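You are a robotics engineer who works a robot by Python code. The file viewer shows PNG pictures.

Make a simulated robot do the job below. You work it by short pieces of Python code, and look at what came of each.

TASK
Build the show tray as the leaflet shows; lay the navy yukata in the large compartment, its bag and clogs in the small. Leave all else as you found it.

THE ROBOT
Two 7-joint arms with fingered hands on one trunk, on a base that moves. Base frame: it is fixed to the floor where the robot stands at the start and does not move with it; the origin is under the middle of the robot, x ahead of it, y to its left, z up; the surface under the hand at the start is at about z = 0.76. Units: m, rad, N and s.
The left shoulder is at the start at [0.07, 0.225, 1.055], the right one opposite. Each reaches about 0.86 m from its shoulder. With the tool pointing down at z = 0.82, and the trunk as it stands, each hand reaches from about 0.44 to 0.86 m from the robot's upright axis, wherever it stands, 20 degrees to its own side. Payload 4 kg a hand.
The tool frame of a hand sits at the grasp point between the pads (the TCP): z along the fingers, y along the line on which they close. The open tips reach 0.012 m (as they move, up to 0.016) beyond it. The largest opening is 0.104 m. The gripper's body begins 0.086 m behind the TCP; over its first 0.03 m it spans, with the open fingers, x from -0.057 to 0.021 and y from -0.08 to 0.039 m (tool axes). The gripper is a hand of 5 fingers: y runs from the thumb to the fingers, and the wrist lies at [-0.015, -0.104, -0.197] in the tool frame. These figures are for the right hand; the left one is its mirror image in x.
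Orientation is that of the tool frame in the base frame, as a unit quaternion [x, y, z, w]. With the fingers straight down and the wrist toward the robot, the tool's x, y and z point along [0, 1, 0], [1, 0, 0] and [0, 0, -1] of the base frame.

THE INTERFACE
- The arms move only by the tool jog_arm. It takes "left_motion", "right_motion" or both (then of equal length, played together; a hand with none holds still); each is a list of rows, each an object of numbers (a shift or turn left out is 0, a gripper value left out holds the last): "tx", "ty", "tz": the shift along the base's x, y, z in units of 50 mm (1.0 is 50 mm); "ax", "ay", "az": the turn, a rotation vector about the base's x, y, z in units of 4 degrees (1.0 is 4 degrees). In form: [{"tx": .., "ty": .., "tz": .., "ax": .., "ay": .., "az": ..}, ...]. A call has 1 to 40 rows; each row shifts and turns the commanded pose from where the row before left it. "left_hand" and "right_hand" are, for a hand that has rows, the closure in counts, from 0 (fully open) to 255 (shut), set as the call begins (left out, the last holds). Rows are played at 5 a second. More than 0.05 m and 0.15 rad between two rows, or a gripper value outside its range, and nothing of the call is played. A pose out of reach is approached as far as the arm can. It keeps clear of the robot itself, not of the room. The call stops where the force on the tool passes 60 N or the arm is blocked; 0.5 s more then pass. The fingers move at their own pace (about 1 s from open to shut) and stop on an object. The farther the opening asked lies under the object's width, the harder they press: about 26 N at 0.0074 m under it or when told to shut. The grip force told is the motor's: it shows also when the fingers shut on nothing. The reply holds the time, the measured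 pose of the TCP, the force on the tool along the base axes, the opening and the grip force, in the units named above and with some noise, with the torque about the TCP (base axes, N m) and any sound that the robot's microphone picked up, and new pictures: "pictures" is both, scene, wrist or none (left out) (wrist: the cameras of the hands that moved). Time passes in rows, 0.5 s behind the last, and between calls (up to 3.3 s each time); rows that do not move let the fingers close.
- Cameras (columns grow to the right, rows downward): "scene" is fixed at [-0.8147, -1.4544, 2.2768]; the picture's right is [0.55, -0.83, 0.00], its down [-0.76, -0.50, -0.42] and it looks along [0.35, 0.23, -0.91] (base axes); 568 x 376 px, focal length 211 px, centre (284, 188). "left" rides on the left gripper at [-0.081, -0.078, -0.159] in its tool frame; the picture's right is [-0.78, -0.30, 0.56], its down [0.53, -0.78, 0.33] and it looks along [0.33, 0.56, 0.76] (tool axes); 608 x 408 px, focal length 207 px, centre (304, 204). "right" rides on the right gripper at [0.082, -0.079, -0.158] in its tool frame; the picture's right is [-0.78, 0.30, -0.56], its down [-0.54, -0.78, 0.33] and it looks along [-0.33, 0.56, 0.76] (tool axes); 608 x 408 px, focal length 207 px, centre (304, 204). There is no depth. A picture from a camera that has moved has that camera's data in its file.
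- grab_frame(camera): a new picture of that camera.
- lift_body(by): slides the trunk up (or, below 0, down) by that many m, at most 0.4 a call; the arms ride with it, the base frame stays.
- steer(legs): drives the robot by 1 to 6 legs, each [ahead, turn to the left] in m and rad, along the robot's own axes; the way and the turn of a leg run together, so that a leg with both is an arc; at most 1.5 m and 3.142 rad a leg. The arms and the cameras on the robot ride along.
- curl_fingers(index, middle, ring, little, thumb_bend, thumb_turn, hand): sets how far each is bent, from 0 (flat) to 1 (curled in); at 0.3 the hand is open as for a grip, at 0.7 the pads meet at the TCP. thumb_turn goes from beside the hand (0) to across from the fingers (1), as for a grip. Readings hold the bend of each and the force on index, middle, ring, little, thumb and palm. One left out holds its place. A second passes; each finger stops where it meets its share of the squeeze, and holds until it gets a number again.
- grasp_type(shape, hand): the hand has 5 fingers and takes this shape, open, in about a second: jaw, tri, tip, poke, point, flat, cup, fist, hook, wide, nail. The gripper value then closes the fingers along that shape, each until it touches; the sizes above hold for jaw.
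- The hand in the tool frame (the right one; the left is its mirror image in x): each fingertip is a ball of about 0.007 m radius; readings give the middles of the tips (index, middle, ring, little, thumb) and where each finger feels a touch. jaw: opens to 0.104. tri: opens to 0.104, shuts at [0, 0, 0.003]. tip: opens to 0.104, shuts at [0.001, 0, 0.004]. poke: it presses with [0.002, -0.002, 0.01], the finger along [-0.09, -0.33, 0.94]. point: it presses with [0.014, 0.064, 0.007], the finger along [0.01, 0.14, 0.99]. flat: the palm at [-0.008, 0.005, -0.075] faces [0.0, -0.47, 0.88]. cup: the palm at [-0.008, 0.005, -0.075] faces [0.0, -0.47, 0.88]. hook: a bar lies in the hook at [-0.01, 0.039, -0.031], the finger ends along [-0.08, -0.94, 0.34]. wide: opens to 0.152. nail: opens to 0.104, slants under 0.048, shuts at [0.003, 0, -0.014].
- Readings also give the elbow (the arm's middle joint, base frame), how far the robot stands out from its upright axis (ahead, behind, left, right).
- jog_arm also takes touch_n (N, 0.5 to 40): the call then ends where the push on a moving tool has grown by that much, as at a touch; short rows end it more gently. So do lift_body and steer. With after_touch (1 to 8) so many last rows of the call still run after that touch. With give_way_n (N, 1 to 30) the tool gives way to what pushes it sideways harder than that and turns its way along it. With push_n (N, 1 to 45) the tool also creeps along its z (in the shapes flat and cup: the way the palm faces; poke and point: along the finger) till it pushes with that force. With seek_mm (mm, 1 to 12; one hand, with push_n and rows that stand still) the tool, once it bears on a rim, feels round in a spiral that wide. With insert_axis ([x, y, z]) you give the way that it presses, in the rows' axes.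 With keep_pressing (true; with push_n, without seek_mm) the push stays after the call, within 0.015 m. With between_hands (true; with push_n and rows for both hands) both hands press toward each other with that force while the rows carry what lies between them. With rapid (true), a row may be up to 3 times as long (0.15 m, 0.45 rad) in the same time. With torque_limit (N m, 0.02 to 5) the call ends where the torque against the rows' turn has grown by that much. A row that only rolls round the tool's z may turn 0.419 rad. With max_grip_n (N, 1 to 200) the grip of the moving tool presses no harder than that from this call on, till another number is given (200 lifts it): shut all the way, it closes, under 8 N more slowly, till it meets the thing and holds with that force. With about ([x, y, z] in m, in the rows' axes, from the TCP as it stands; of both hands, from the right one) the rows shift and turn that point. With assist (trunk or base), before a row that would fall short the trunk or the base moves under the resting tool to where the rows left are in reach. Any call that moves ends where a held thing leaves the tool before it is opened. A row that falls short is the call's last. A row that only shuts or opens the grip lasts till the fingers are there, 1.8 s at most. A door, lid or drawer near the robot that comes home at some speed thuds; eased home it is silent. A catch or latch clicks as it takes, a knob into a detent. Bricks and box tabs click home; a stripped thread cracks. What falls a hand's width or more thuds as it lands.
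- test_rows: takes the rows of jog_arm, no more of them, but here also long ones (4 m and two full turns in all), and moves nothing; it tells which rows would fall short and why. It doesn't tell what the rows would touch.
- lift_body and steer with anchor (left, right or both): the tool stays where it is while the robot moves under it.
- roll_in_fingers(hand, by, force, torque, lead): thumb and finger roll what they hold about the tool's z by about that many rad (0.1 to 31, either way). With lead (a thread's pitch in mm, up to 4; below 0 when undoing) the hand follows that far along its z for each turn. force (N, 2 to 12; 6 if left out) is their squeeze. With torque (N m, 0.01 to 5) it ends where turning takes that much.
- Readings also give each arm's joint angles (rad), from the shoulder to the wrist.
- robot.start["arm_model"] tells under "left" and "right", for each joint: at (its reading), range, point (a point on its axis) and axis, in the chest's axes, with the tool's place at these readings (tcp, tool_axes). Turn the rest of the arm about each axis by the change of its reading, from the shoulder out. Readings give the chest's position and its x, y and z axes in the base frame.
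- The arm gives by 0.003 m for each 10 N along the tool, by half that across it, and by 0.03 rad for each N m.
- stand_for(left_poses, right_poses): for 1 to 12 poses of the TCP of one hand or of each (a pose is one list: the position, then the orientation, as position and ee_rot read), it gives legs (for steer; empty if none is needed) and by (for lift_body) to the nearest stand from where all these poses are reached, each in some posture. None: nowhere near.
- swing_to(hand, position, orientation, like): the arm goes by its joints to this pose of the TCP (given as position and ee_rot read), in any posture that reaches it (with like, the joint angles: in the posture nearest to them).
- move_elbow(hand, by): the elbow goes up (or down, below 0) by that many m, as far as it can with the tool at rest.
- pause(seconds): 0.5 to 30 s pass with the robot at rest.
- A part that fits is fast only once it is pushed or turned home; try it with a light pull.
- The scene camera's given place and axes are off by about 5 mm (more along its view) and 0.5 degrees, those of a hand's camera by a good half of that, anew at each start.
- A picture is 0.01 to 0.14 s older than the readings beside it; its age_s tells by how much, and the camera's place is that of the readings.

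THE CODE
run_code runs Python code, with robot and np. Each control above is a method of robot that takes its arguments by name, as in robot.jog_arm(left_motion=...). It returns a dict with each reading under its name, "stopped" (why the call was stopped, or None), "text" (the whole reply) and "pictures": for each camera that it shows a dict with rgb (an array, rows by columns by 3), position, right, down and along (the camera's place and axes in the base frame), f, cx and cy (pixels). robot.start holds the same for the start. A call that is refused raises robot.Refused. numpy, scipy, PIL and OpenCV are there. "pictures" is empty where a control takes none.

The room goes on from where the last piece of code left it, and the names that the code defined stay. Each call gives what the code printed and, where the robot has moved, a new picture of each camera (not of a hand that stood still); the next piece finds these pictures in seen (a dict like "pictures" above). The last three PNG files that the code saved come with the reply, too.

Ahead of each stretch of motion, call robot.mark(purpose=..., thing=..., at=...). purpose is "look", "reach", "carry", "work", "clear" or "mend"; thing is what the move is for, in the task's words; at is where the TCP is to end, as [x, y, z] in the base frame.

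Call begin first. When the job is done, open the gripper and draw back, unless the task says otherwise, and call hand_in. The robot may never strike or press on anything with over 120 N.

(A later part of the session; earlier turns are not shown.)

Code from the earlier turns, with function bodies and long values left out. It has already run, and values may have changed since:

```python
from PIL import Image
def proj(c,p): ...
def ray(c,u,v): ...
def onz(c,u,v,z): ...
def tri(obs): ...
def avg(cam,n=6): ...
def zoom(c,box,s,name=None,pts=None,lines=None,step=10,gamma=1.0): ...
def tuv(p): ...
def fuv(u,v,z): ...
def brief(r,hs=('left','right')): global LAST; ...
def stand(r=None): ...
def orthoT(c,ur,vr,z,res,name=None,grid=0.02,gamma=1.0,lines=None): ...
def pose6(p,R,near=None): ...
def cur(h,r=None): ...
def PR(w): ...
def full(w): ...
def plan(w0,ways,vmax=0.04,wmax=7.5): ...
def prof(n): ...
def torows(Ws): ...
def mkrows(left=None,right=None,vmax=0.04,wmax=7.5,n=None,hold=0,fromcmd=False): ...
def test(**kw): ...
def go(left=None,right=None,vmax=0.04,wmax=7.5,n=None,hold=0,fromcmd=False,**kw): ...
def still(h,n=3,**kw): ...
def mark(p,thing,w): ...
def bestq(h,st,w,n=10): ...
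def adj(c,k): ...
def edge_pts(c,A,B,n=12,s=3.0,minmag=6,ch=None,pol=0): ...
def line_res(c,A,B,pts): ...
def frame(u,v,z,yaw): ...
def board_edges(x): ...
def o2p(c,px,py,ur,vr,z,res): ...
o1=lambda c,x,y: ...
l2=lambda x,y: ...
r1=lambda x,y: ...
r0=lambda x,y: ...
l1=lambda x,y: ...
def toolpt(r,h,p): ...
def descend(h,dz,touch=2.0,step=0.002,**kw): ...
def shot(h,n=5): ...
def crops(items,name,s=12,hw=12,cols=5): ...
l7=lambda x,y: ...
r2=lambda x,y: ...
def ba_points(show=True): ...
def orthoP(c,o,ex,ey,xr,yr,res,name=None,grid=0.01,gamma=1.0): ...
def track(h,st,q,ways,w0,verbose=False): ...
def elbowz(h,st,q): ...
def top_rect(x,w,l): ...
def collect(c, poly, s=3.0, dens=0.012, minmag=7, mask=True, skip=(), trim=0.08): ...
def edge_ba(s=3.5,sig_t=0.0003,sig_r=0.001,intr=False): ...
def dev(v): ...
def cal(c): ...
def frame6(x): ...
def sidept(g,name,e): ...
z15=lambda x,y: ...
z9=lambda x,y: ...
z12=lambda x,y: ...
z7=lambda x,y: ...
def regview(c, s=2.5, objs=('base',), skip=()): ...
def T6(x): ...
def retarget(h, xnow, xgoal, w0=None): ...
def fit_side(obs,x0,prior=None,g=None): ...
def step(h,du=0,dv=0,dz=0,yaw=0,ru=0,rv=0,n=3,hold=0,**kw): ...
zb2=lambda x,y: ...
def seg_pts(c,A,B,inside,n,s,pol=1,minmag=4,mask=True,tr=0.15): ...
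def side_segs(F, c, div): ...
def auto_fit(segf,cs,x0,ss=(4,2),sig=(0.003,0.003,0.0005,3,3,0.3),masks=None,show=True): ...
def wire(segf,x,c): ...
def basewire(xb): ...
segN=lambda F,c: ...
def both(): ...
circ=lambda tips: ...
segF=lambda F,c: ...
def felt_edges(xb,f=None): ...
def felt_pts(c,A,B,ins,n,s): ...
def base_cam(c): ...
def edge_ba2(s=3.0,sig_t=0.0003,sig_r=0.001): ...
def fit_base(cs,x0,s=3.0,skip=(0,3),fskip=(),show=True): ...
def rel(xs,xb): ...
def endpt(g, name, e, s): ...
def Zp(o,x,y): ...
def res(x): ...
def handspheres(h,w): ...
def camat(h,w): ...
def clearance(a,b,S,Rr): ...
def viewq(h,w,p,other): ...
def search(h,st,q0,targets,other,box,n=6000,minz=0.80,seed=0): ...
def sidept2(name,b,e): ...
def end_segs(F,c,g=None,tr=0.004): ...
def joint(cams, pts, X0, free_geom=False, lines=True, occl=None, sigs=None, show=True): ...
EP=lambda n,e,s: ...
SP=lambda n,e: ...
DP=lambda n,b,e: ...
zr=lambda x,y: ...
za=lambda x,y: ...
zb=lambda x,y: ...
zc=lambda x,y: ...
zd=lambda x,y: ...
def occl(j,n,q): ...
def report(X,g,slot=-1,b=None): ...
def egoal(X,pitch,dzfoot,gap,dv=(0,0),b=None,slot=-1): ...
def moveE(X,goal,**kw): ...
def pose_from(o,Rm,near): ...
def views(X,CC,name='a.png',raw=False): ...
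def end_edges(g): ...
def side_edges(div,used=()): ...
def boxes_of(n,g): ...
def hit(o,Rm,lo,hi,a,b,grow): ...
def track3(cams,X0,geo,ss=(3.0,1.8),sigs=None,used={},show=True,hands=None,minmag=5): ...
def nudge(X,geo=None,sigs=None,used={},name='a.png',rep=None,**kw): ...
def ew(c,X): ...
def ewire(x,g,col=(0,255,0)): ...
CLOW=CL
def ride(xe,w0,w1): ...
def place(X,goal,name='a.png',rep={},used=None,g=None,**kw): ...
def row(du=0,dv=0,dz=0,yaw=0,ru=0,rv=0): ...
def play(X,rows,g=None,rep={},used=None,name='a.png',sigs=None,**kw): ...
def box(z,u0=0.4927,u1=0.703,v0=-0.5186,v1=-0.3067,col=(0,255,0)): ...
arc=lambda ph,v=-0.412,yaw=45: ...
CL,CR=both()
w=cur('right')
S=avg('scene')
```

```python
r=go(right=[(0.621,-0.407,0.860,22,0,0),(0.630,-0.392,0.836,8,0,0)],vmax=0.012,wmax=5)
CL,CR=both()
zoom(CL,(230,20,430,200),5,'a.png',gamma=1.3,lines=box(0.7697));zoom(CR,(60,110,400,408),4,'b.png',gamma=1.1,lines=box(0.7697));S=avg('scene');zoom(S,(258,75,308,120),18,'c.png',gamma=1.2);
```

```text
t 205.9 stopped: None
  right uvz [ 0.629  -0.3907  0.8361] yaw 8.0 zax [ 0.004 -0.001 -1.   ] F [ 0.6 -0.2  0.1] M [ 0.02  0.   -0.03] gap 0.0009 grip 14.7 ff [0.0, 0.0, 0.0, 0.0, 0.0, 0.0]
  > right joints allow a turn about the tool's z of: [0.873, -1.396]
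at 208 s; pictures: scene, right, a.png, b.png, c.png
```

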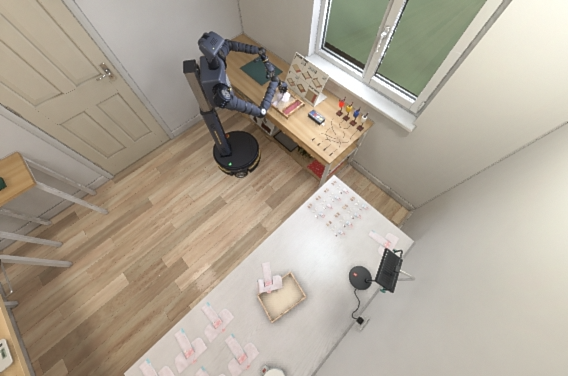

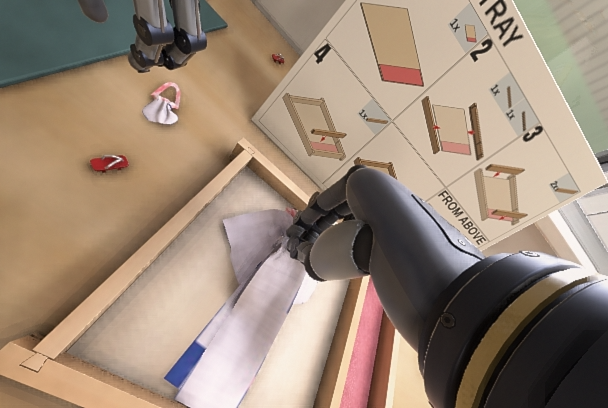

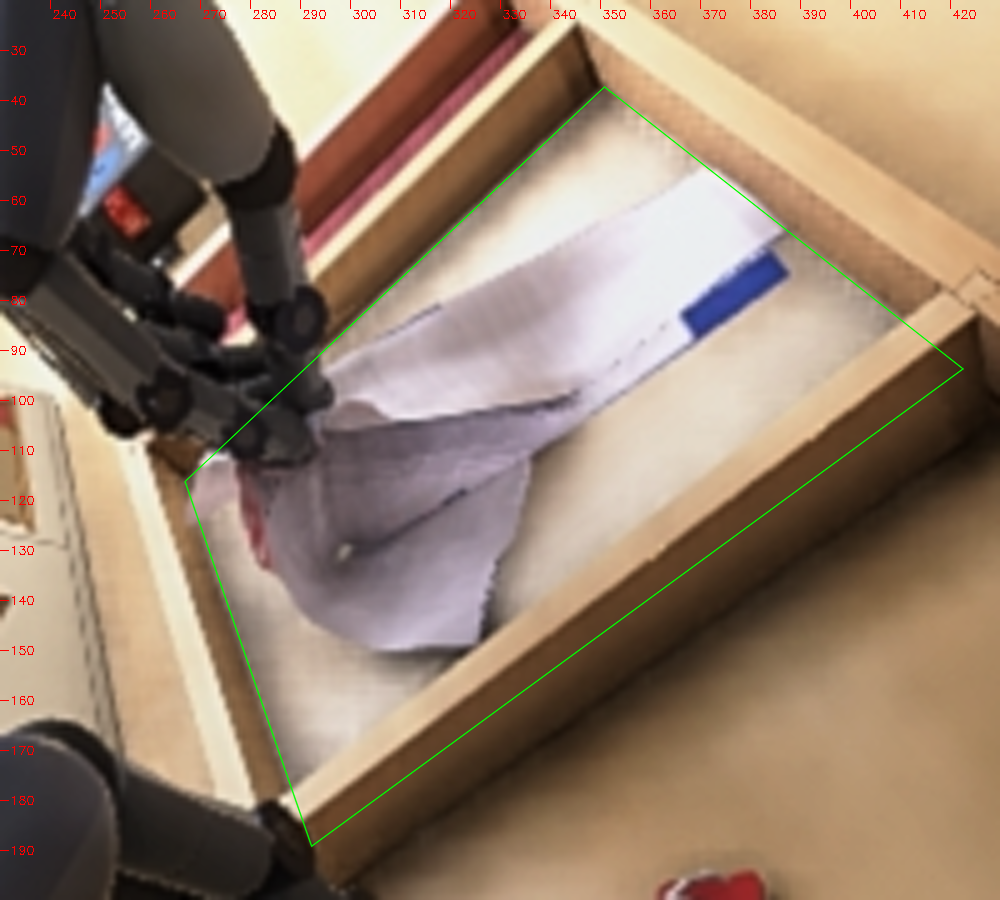

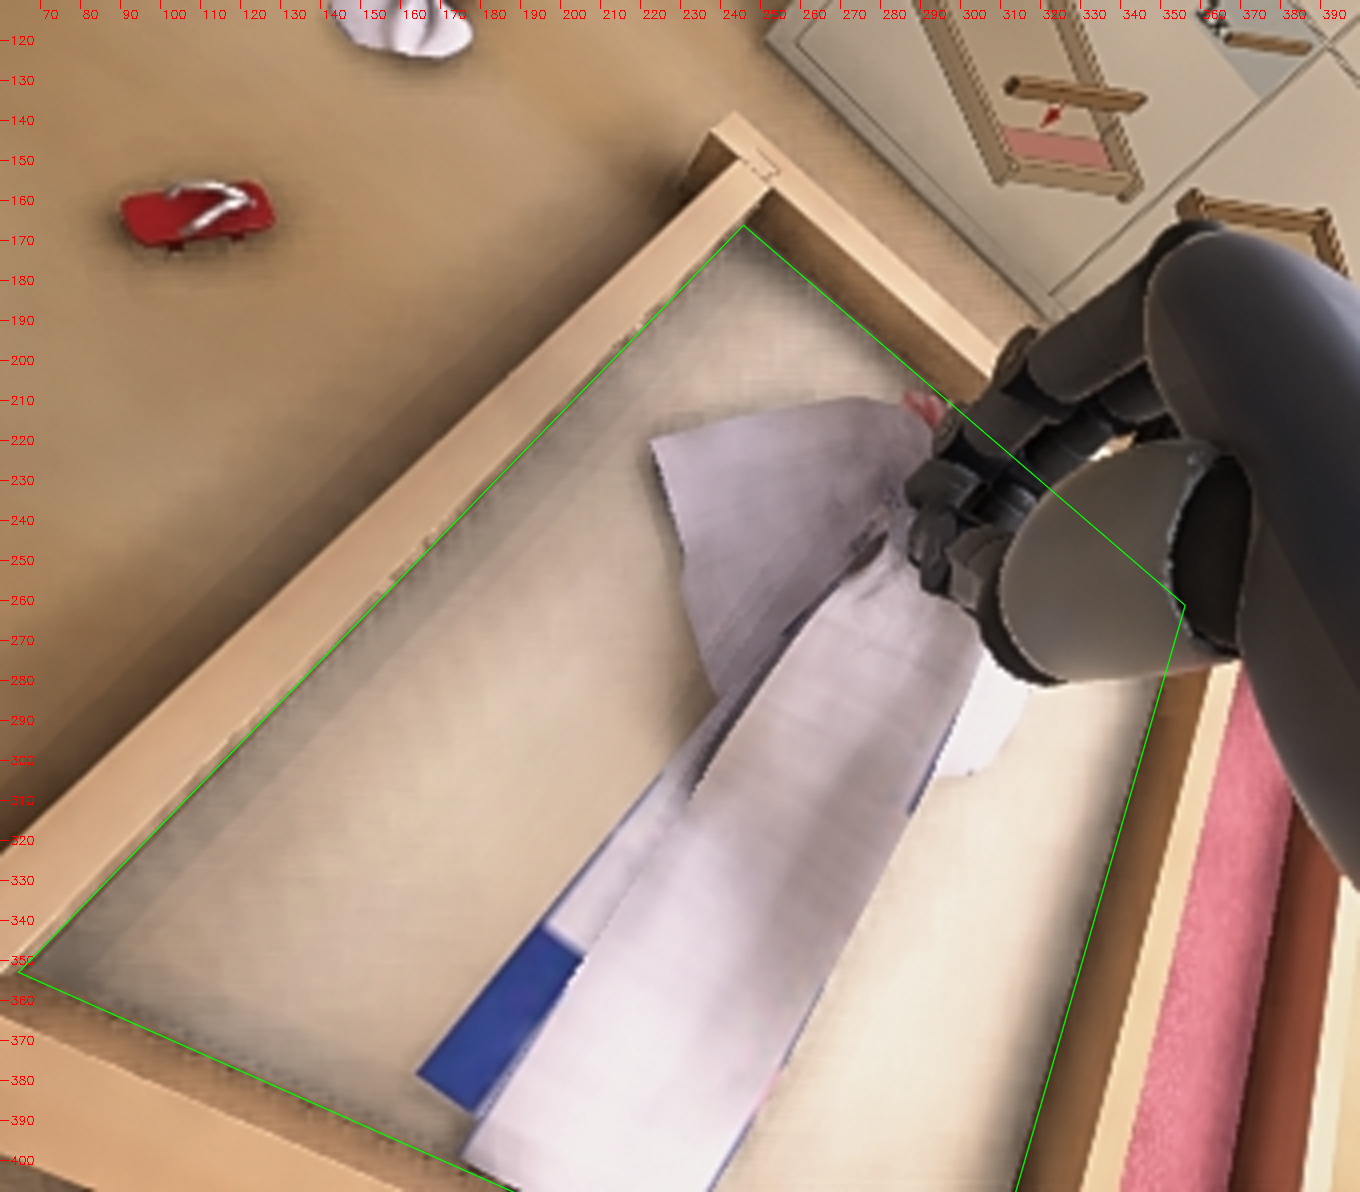

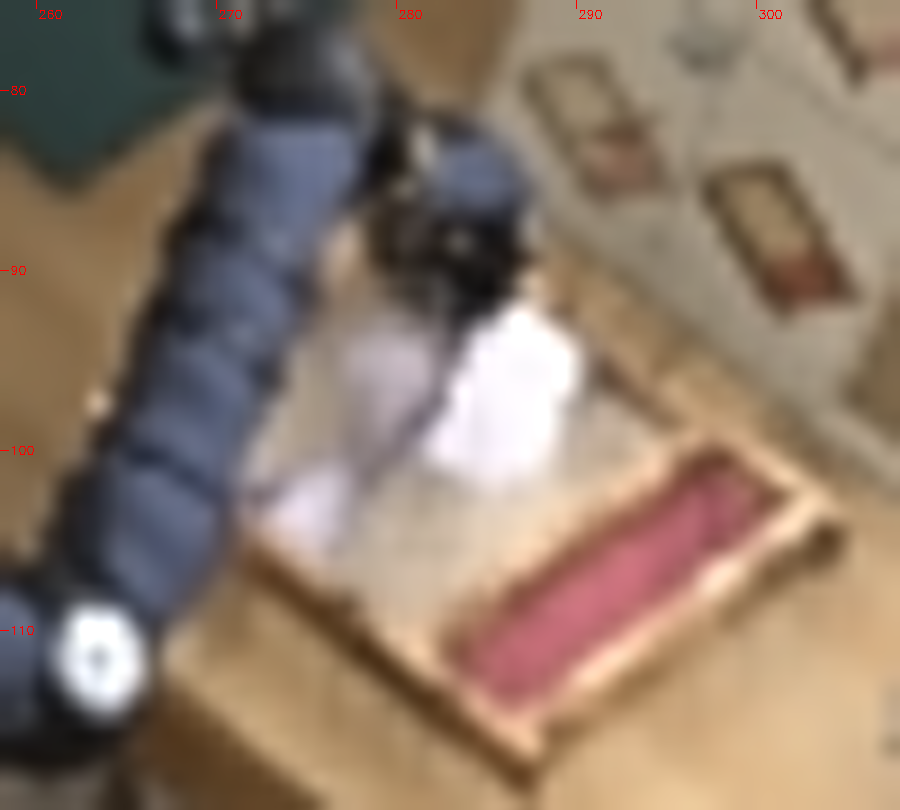

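```python
r=go(right=[(0.640,-0.403,0.815,2,0,0),(0.647,-0.413,0.797,0,0,0),(0.648,-0.415,0.788,0,0,0)],vmax=0.012,wmax=5,touch_n=2.5)
CL,CR=both()
zoom(CL,(230,20,430,200),5,'a.png',gamma=1.5,lines=box(0.7697));orthoT(CR,(0.47,0.73),(-0.55,-0.29),0.772,0.0003,'b.png',gamma=1.2);S=avg('scene');zoom(S,(258,75,308,120),18,'c.png',gamma=1.2);
```

```text
t 211.0 stopped: None
  right uvz [ 0.647  -0.4147  0.7885] yaw 0.0 zax [-0.004  0.001 -1.   ] F [-0.7 -0.9  0.3] M [-0.01 -0.01  0.02] gap 0.0009 grip 15.1 ff [0.0, 0.0, 0.0, 0.1, 0.0, 0.0]
  > right joints allow a turn about the tool's z of: [0.873, -1.222]
at 211 s; pictures: scene, right, a.png, b.png, c.png
```

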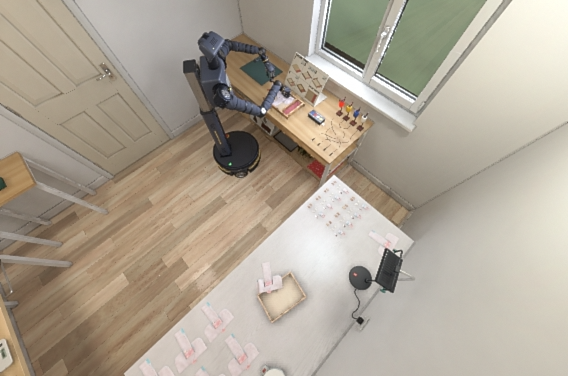

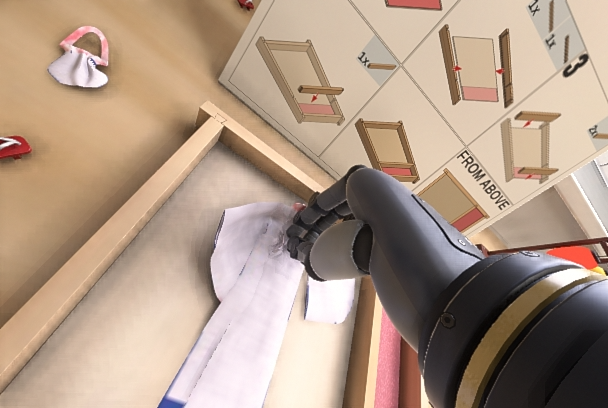

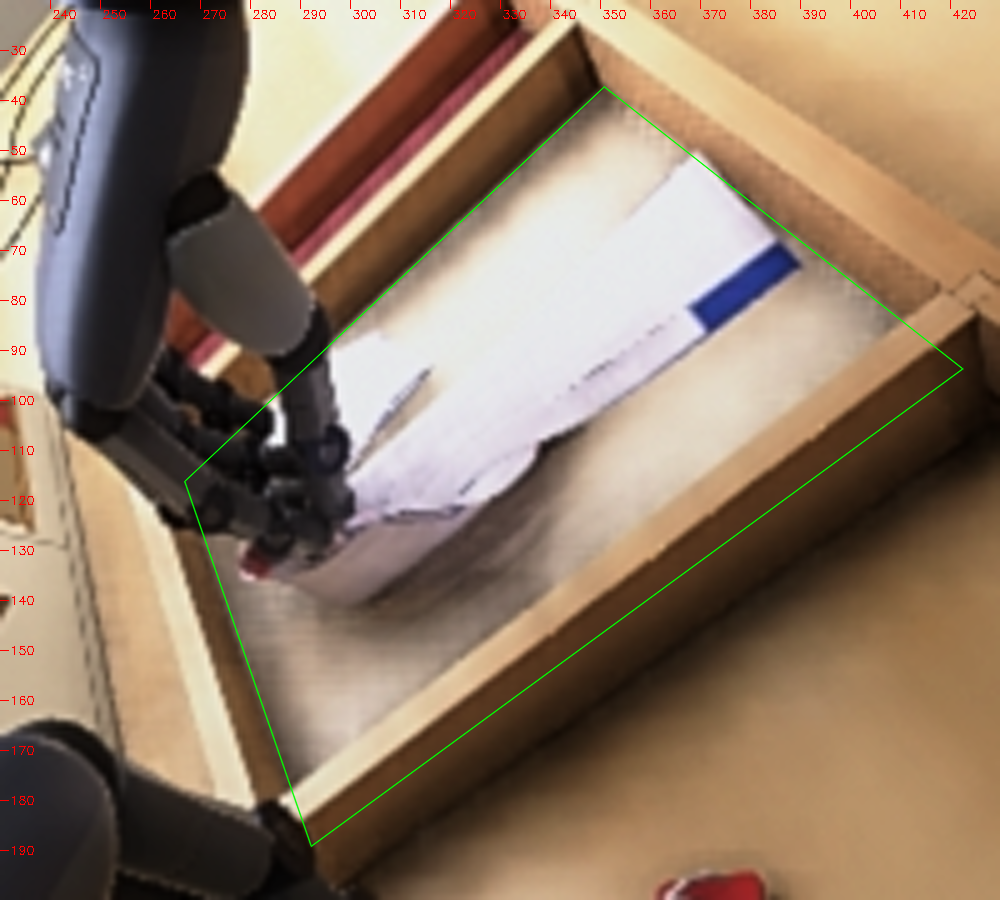

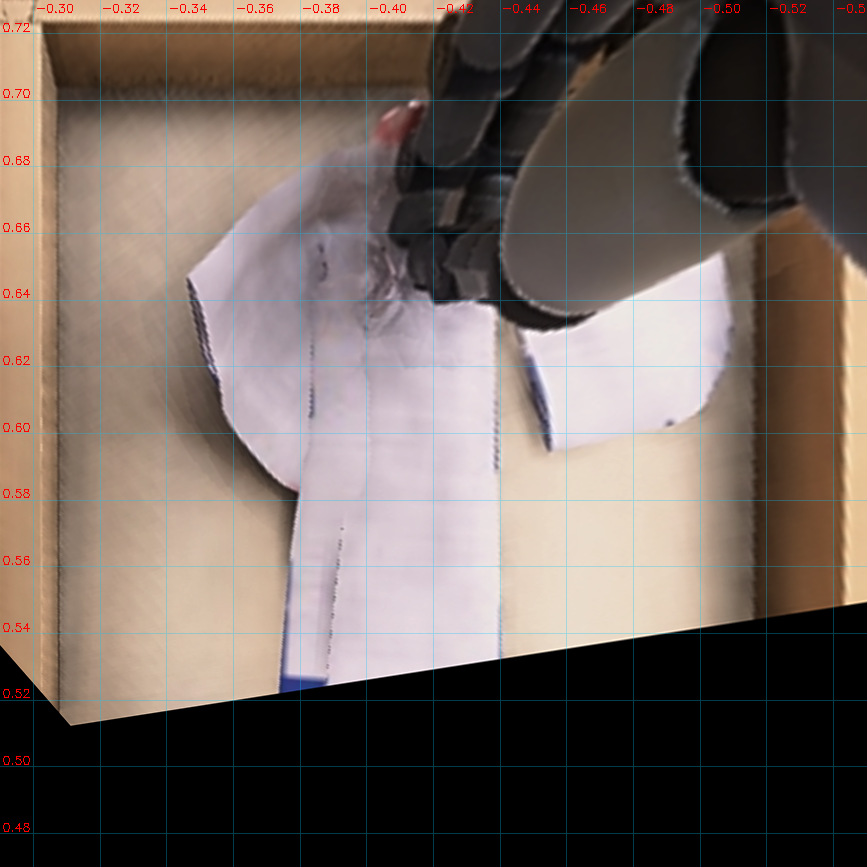

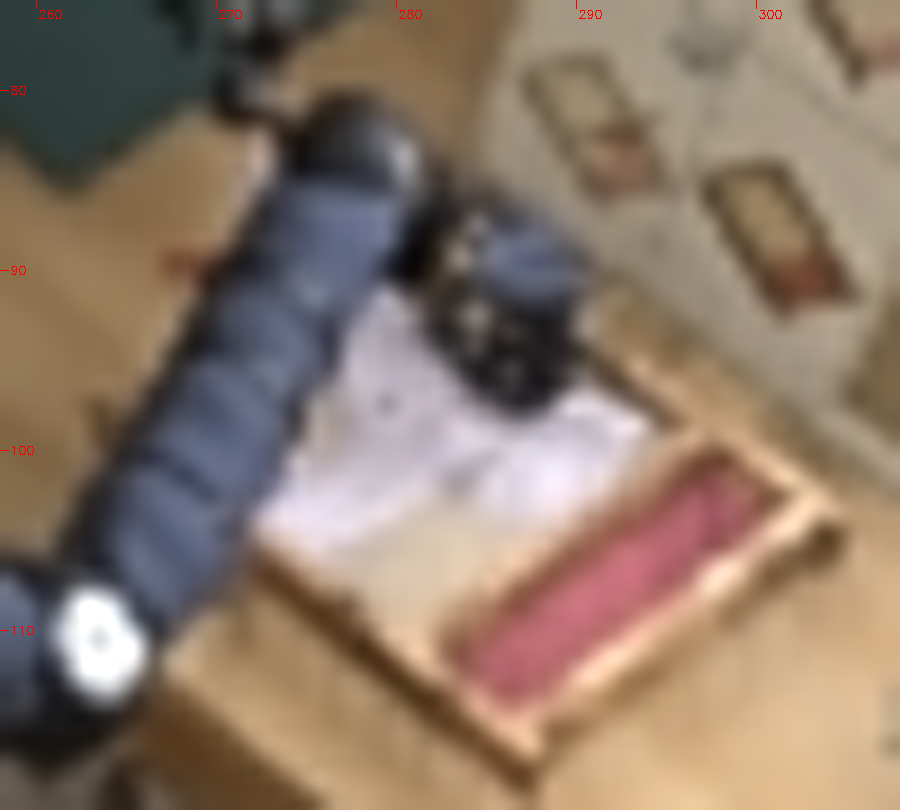

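```python
mark('clear','navy yukata',(0.642,-0.41,0.83))
r=step('right',dz=-0.002,n=1,hold=2,right_hand=195)
r=go(right=[(0.646,-0.414,0.805,0,0,0),(0.642,-0.41,0.83,0,0,0)],vmax=0.016)
CL,CR=both()
zoom(CL,(230,20,430,200),5,'a.png',gamma=1.5,lines=box(0.7697));orthoT(CR,(0.47,0.73),(-0.55,-0.29),0.772,0.0003,'b.png',gamma=1.2);zoom(CR,(180,170,340,330),6,'c.png',gamma=1.3);
```

```text
t 212.0 stopped: None
  right uvz [ 0.6488 -0.4143  0.7855] yaw 0.0 zax [-0.004  0.001 -1.   ] F [ 0.3 -0.4 -0.3] M [0.02 0.   0.02] gap 0.0247 grip 0.1 ff [0.0, 0.0, 0.0, 0.1, 0.0, 0.1]
  > right joints allow a turn about the tool's z of: [0.873, -1.222]
  mean F [ 0.08 -0.38 -0.19]
t 213.5 stopped: None
  right uvz [ 0.641  -0.4107  0.8305] yaw -0.1 zax [ 0.002 -0.004 -1.   ] F [-0.6  0.2  1. ] M [-0.02 -0.02 -0.04] gap 0.0254 grip 0.1 ff [0.1, 0.1, 0.0, 0.1, 0.0, 0.0]
  > right joints allow a turn about the tool's z of: [0.873, -1.396]
at 214 s; pictures: scene, right, a.png, b.png, c.png
```

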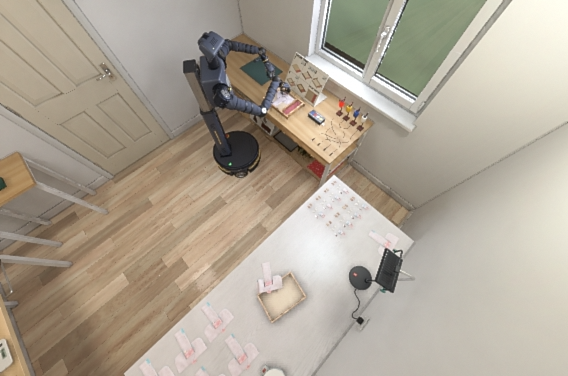

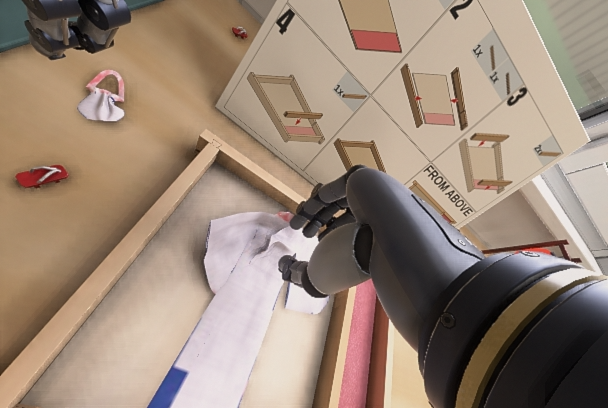

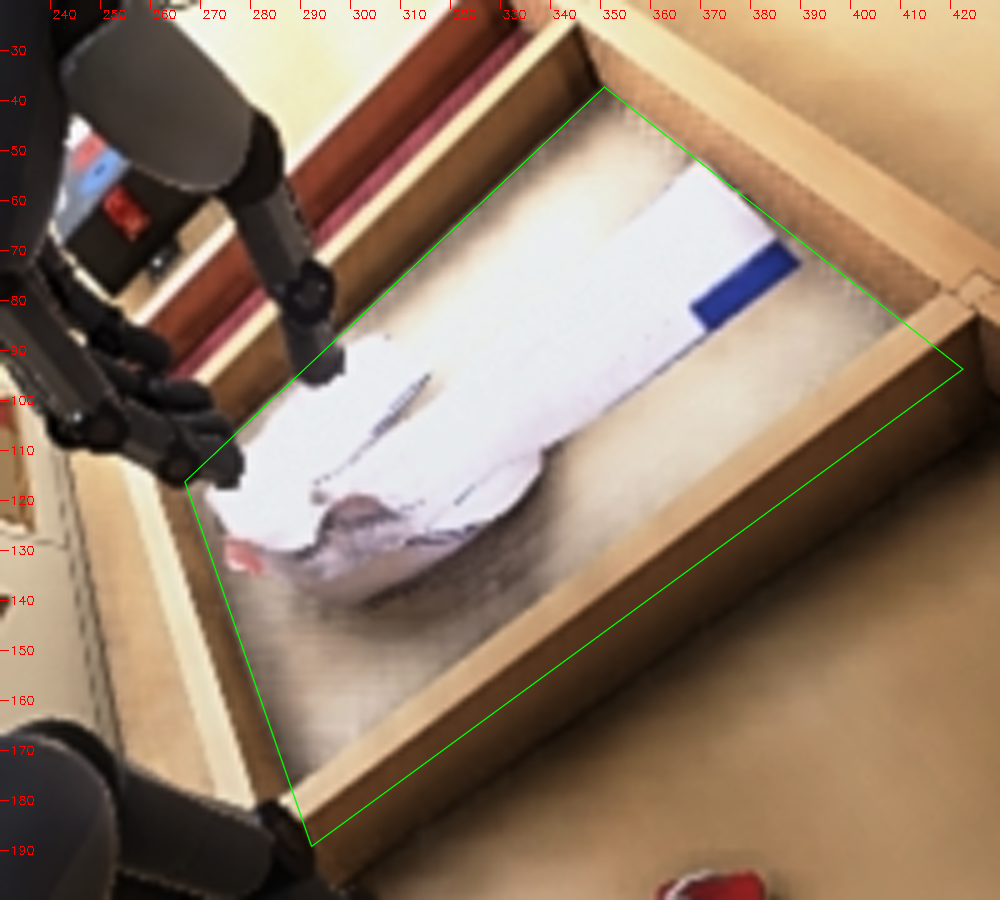

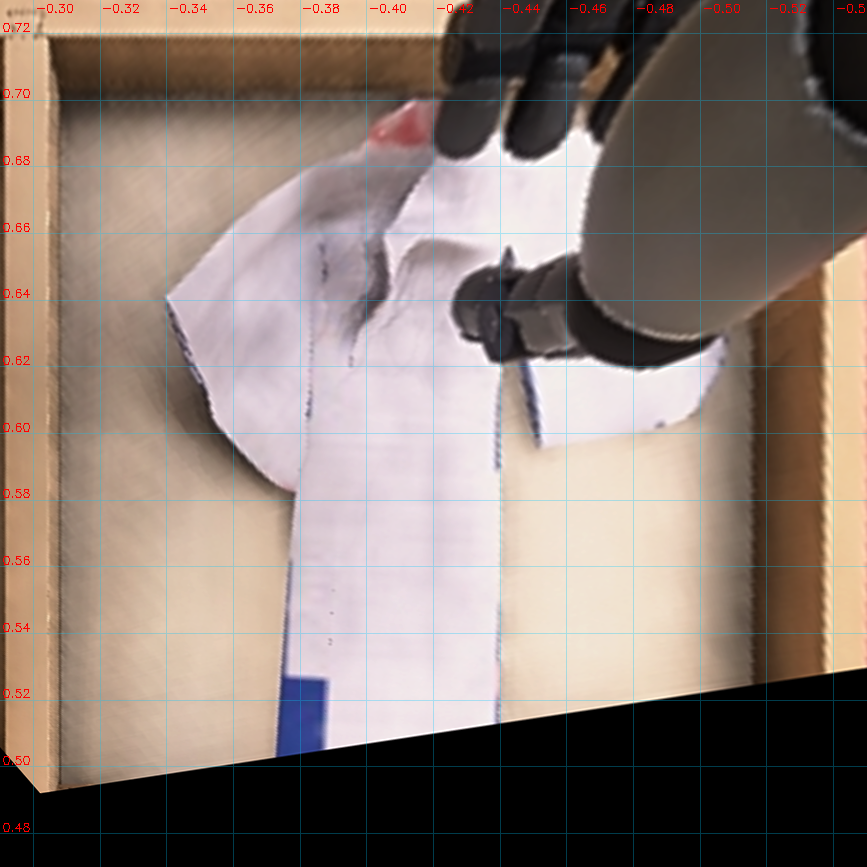

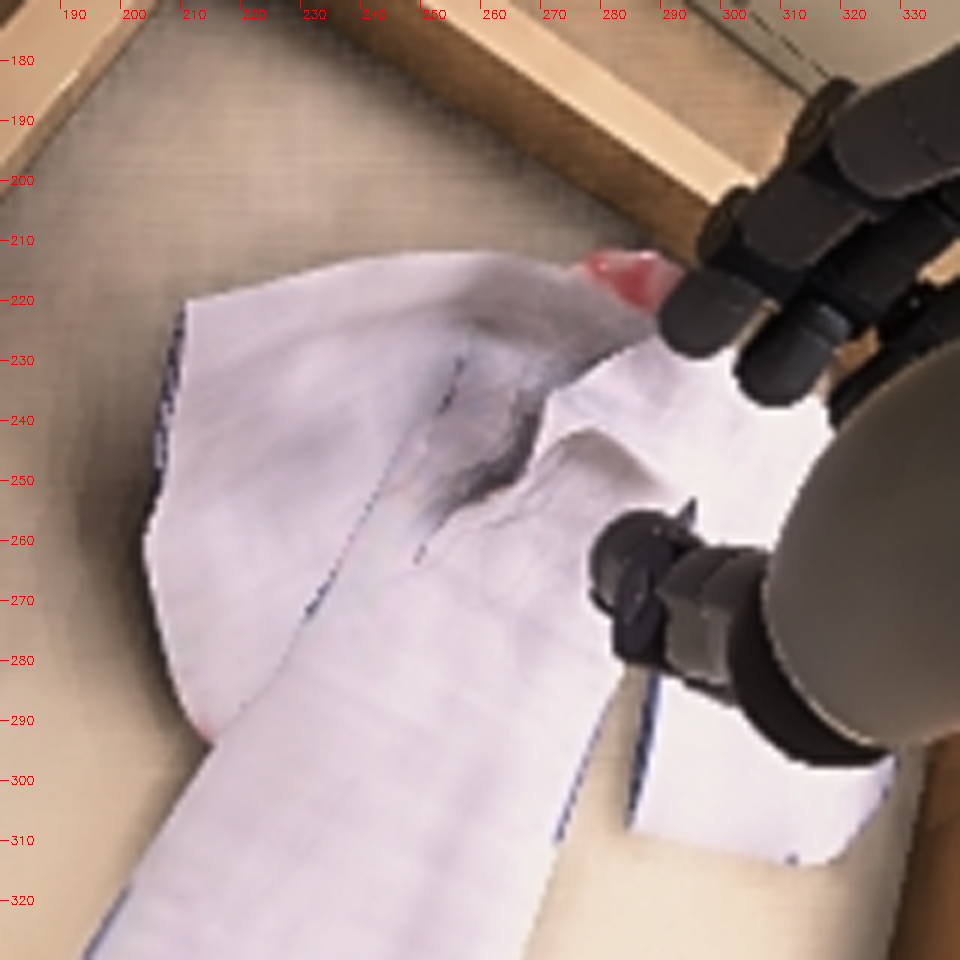

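```python
zoom(CL,(265,100,350,150),14,'a.png',gamma=1.8)
for nm,q in (('corner',(211,220)),('notch',(205.5,255)),('round',(209,286))):
    print(nm)
    for z in (0.775,0.785,0.795,0.805,0.815,0.825):
        p=onz(CR,*q,z);print('   ',tuv(p).round(4),proj(CL,p).round(1))
```

```text
corner
    [ 0.64   -0.3394  0.775 ] [315.8 149.3]
    [ 0.6365 -0.3391  0.785 ] [314.3 144.4]
    [ 0.633  -0.3387  0.795 ] [312.7 139.2]
    [ 0.6295 -0.3383  0.805 ] [311.  133.6]
    [ 0.626 -0.338  0.815] [309.2 127.7]
    [ 0.6225 -0.3376  0.825 ] [307.3 121.4]
notch
    [ 0.6084 -0.3525  0.775 ] [329.7 130.9]
    [ 0.6063 -0.3515  0.785 ] [327.9 126.3]
    [ 0.6043 -0.3506  0.795 ] [326.  121.4]
    [ 0.6023 -0.3496  0.805 ] [324.  116.2]
    [ 0.6002 -0.3486  0.815 ] [321.8 110.7]
    [ 0.5982 -0.3477  0.825 ] [319.5 104.8]
round
    [ 0.5861 -0.3692  0.775 ] [337.7 115.1]
    [ 0.5851 -0.3675  0.785 ] [335.8 110.8]
    [ 0.5841 -0.3657  0.795 ] [333.7 106.2]
    [ 0.5831 -0.364   0.805 ] [331.6 101.4]
    [ 0.5821 -0.3622  0.815 ] [329.2  96.3]
    [ 0.5811 -0.3605  0.825 ] [326.8  90.8]
at 214 s; pictures: a.png
```

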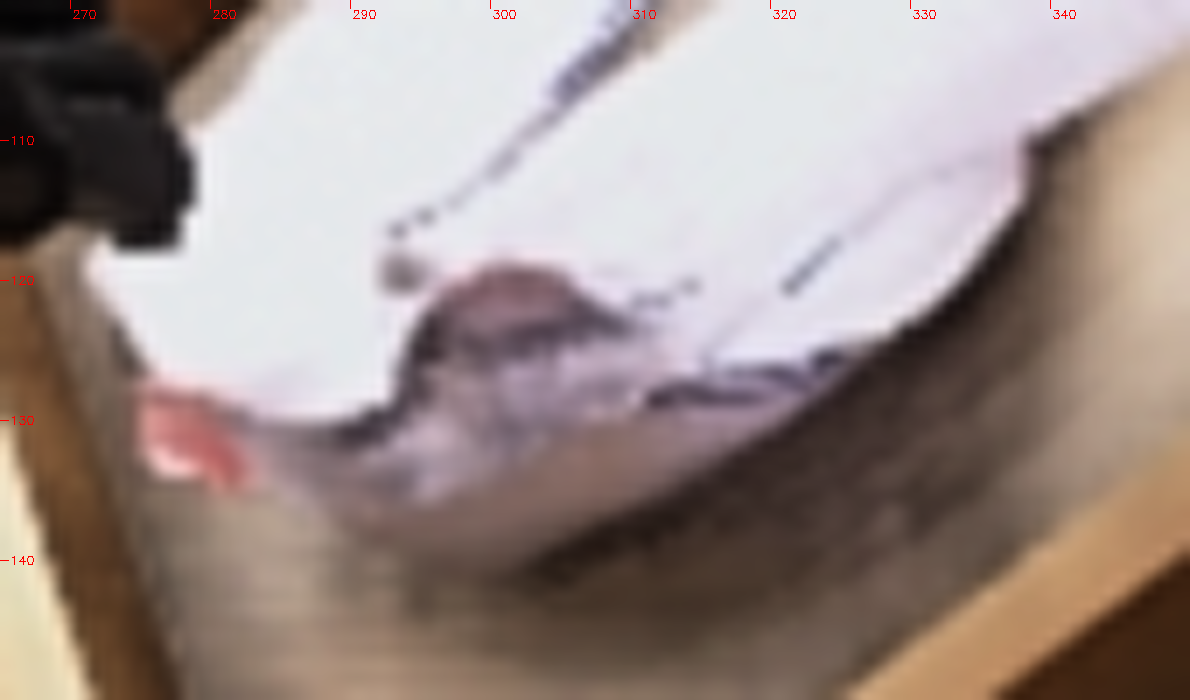

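```python
mark('work','navy yukata: smooth the left sleeve flat',(0.643,-0.339,0.781))
r=robot.grasp_type(shape='poke',hand='right');brief(r,['right']);print([l for l in r['text'].split('\n') if l.startswith('right_fingertips')])
r=go(right=[(0.628,-0.385,0.822,0,0,0),(0.618,-0.369,0.798,0,0,0)],vmax=0.018)
r=descend('right',0.021,touch=1.0,step=0.003)
CL,CR=both()
zoom(CL,(230,20,430,200),5,'a.png',gamma=1.5,lines=box(0.7697));orthoT(CR,(0.47,0.73),(-0.55,-0.29),0.772,0.0003,'b.png',gamma=1.2);
```

```text
t 215.1 stopped: None
  right uvz [ 0.6412 -0.4106  0.8302] yaw -0.1 zax [ 0.002 -0.007 -1.   ] F [-0.3 -0.2  0.4] M [-0.01 -0.    0.  ] gap 0.0 grip 0.1 ff [0.0, 0.0, 0.1, 0.1, 0.1, 0.1]
['right_fingertips: [[0.0023, 0.0036, 0.0036], [-0.0092, -0.0036, -0.0424], [-0.0252, -0.0068, -0.0521], [-0.0383, -0.0073, -0.0564], [0.012, 0.001, -0.038]]']
t 216.7 stopped: None
  right uvz [ 0.6179 -0.3698  0.7996] yaw -0.1 zax [ 0.001  0.007 -1.   ] F [-0.2 -0.8  0. ] M [ 0.   -0.01  0.  ] gap 0.0 grip 0.0 ff [0.0, 0.0, 0.0, 0.0, 0.1, 0.0]
  > right joints allow a turn about the tool's z of: [0.698, -1.571]
t 218.7 stopped: stopped in row 7 (right hand): the force on the tool changed by as much as was asked; the commanded pose now lies on the row's line, as far along as the tool got
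  right uvz [ 0.6194 -0.3693  0.7807] yaw 0.0 zax [ 0.002  0.009 -1.   ] F [0.2 0.  0. ] M [ 0.01  0.   -0.01] gap 0.0 grip 0.1 ff [0.0, 0.1, 0.0, 0.1, 0.0, 0.0]
  > right joints allow a turn about the tool's z of: [0.698, -1.396]
  > stopped in row 7 (right hand): the force on the tool changed by as much as was asked; the commanded pose now lies on the row's line, as far along as the tool got
at 219 s; pictures: scene, right, a.png, b.png
```

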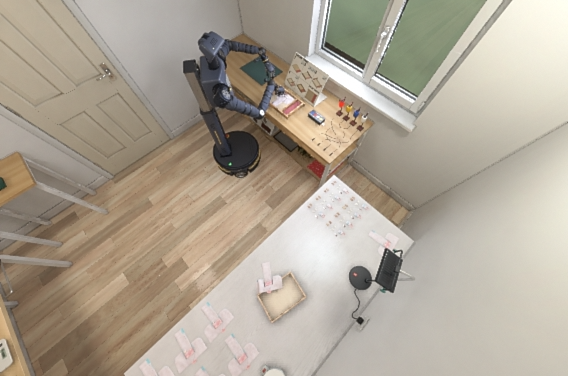

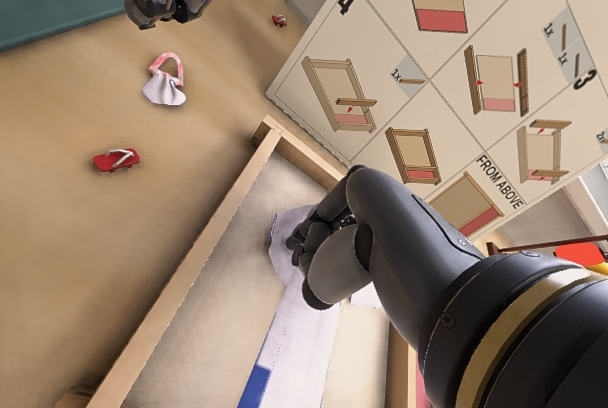

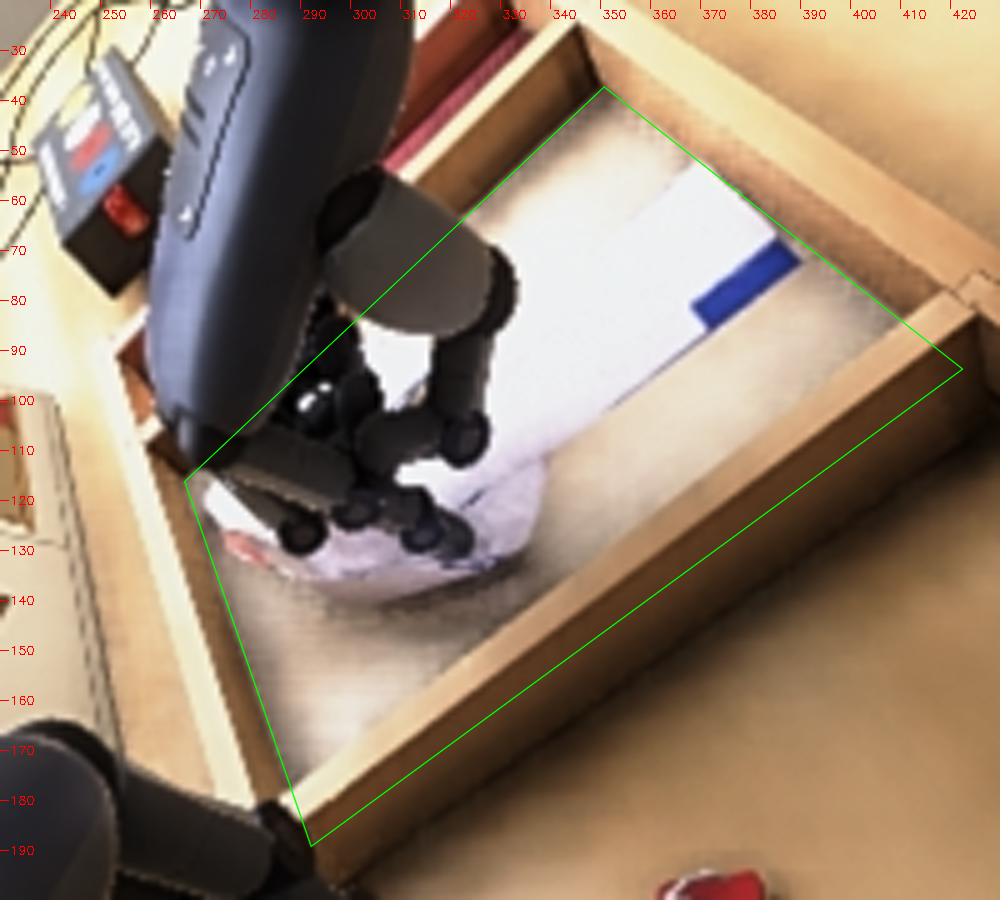

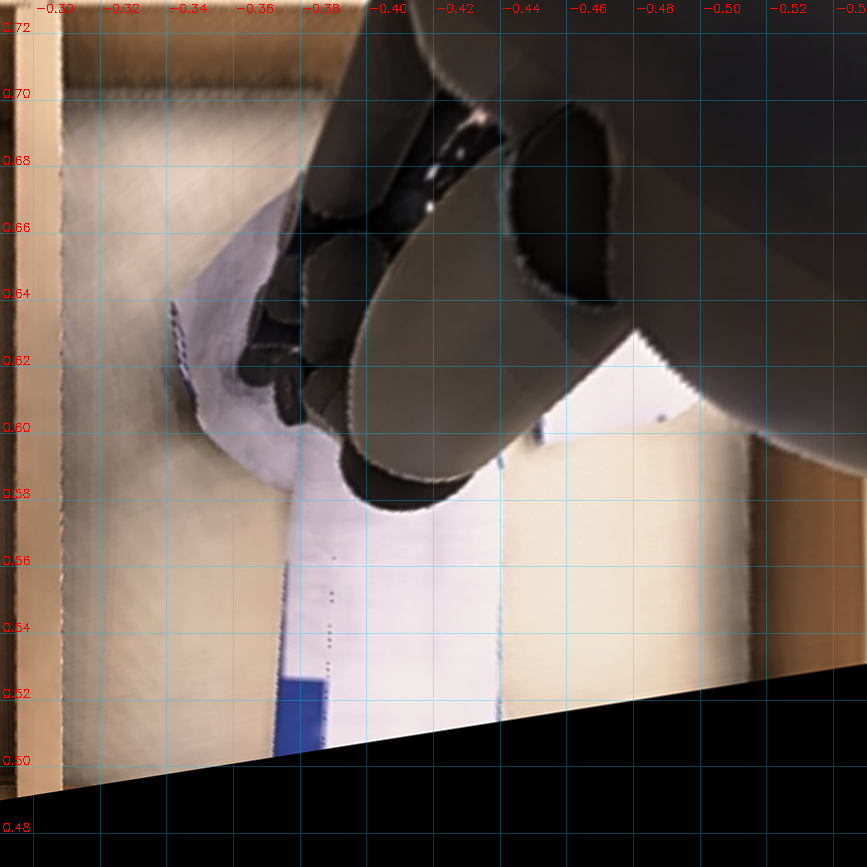

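```python
w=cur('right')
r=go(right=[(0.628,-0.353,w[2],0,0,0),(0.645,-0.342,w[2],0,0,0)],n=7,push_n=1)
CL,CR=both()
zoom(CL,(230,20,430,200),5,'a.png',gamma=1.5,lines=box(0.7697));orthoT(CR,(0.47,0.73),(-0.55,-0.29),0.772,0.0003,'b.png',gamma=1.2);
```

```text
t 220.5 stopped: None
  right uvz [ 0.6435 -0.3434  0.781 ] yaw 0.1 zax [ 0.002 -0.004 -1.   ] F [-0.2  0.2  4.5] M [ 0.01 -0.01 -0.02] gap 0.0 grip 0.1 ff [0.0, 0.0, 0.0, 0.0, 0.0, 0.0]
  > right joints allow a turn about the tool's z of: [0.349, -1.222]
at 220 s; pictures: scene, right, a.png, b.png
```

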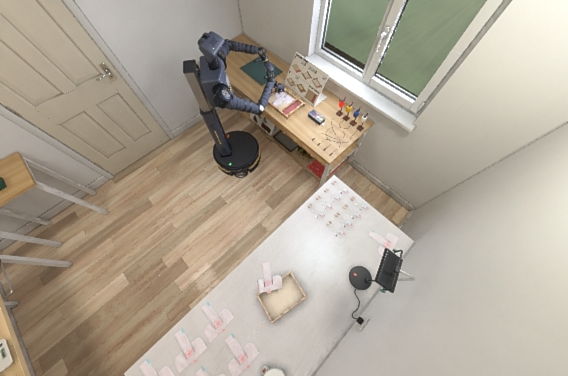

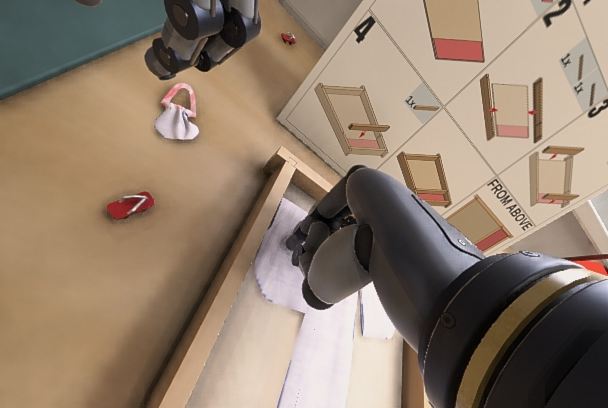

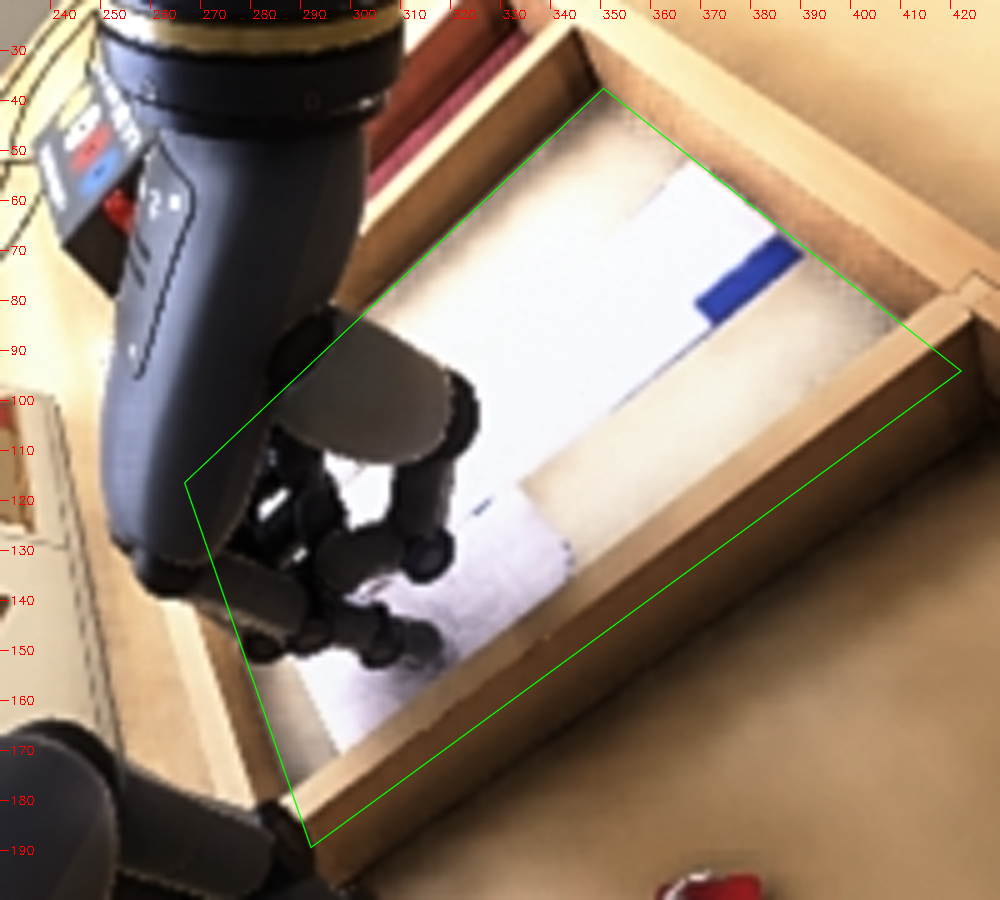

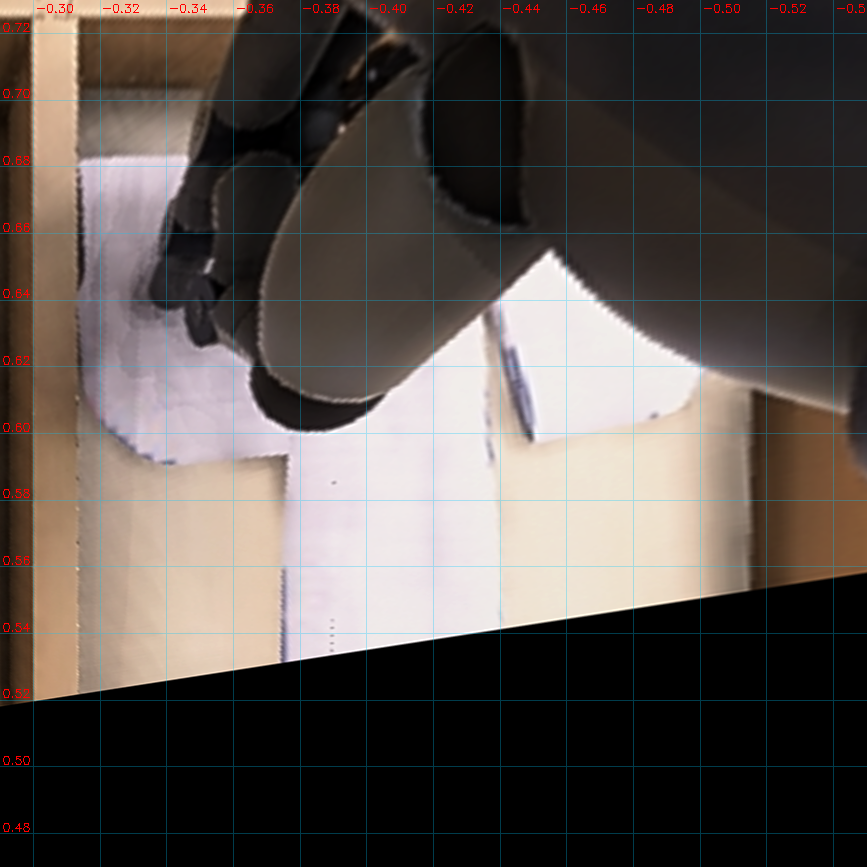

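```python
RA,LA=CR,CL
Image.fromarray(np.hstack([zoom(CR,(95,175,165,235),10),zoom(CL,(345,175,400,225),12)])).save('a.png')
Image.fromarray(np.hstack([zoom(CR,(140,75,215,150),9,gamma=1.3),zoom(CL,(285,210,360,285),9,gamma=1.3)])).save('b.png')
Image.fromarray(np.hstack([zoom(CR,(275,25,305,55),18),zoom(CLOW,(465,8,495,44),15)])).save('c.png')
```

```text
at 220 s; pictures: a.png, b.png, c.png
```

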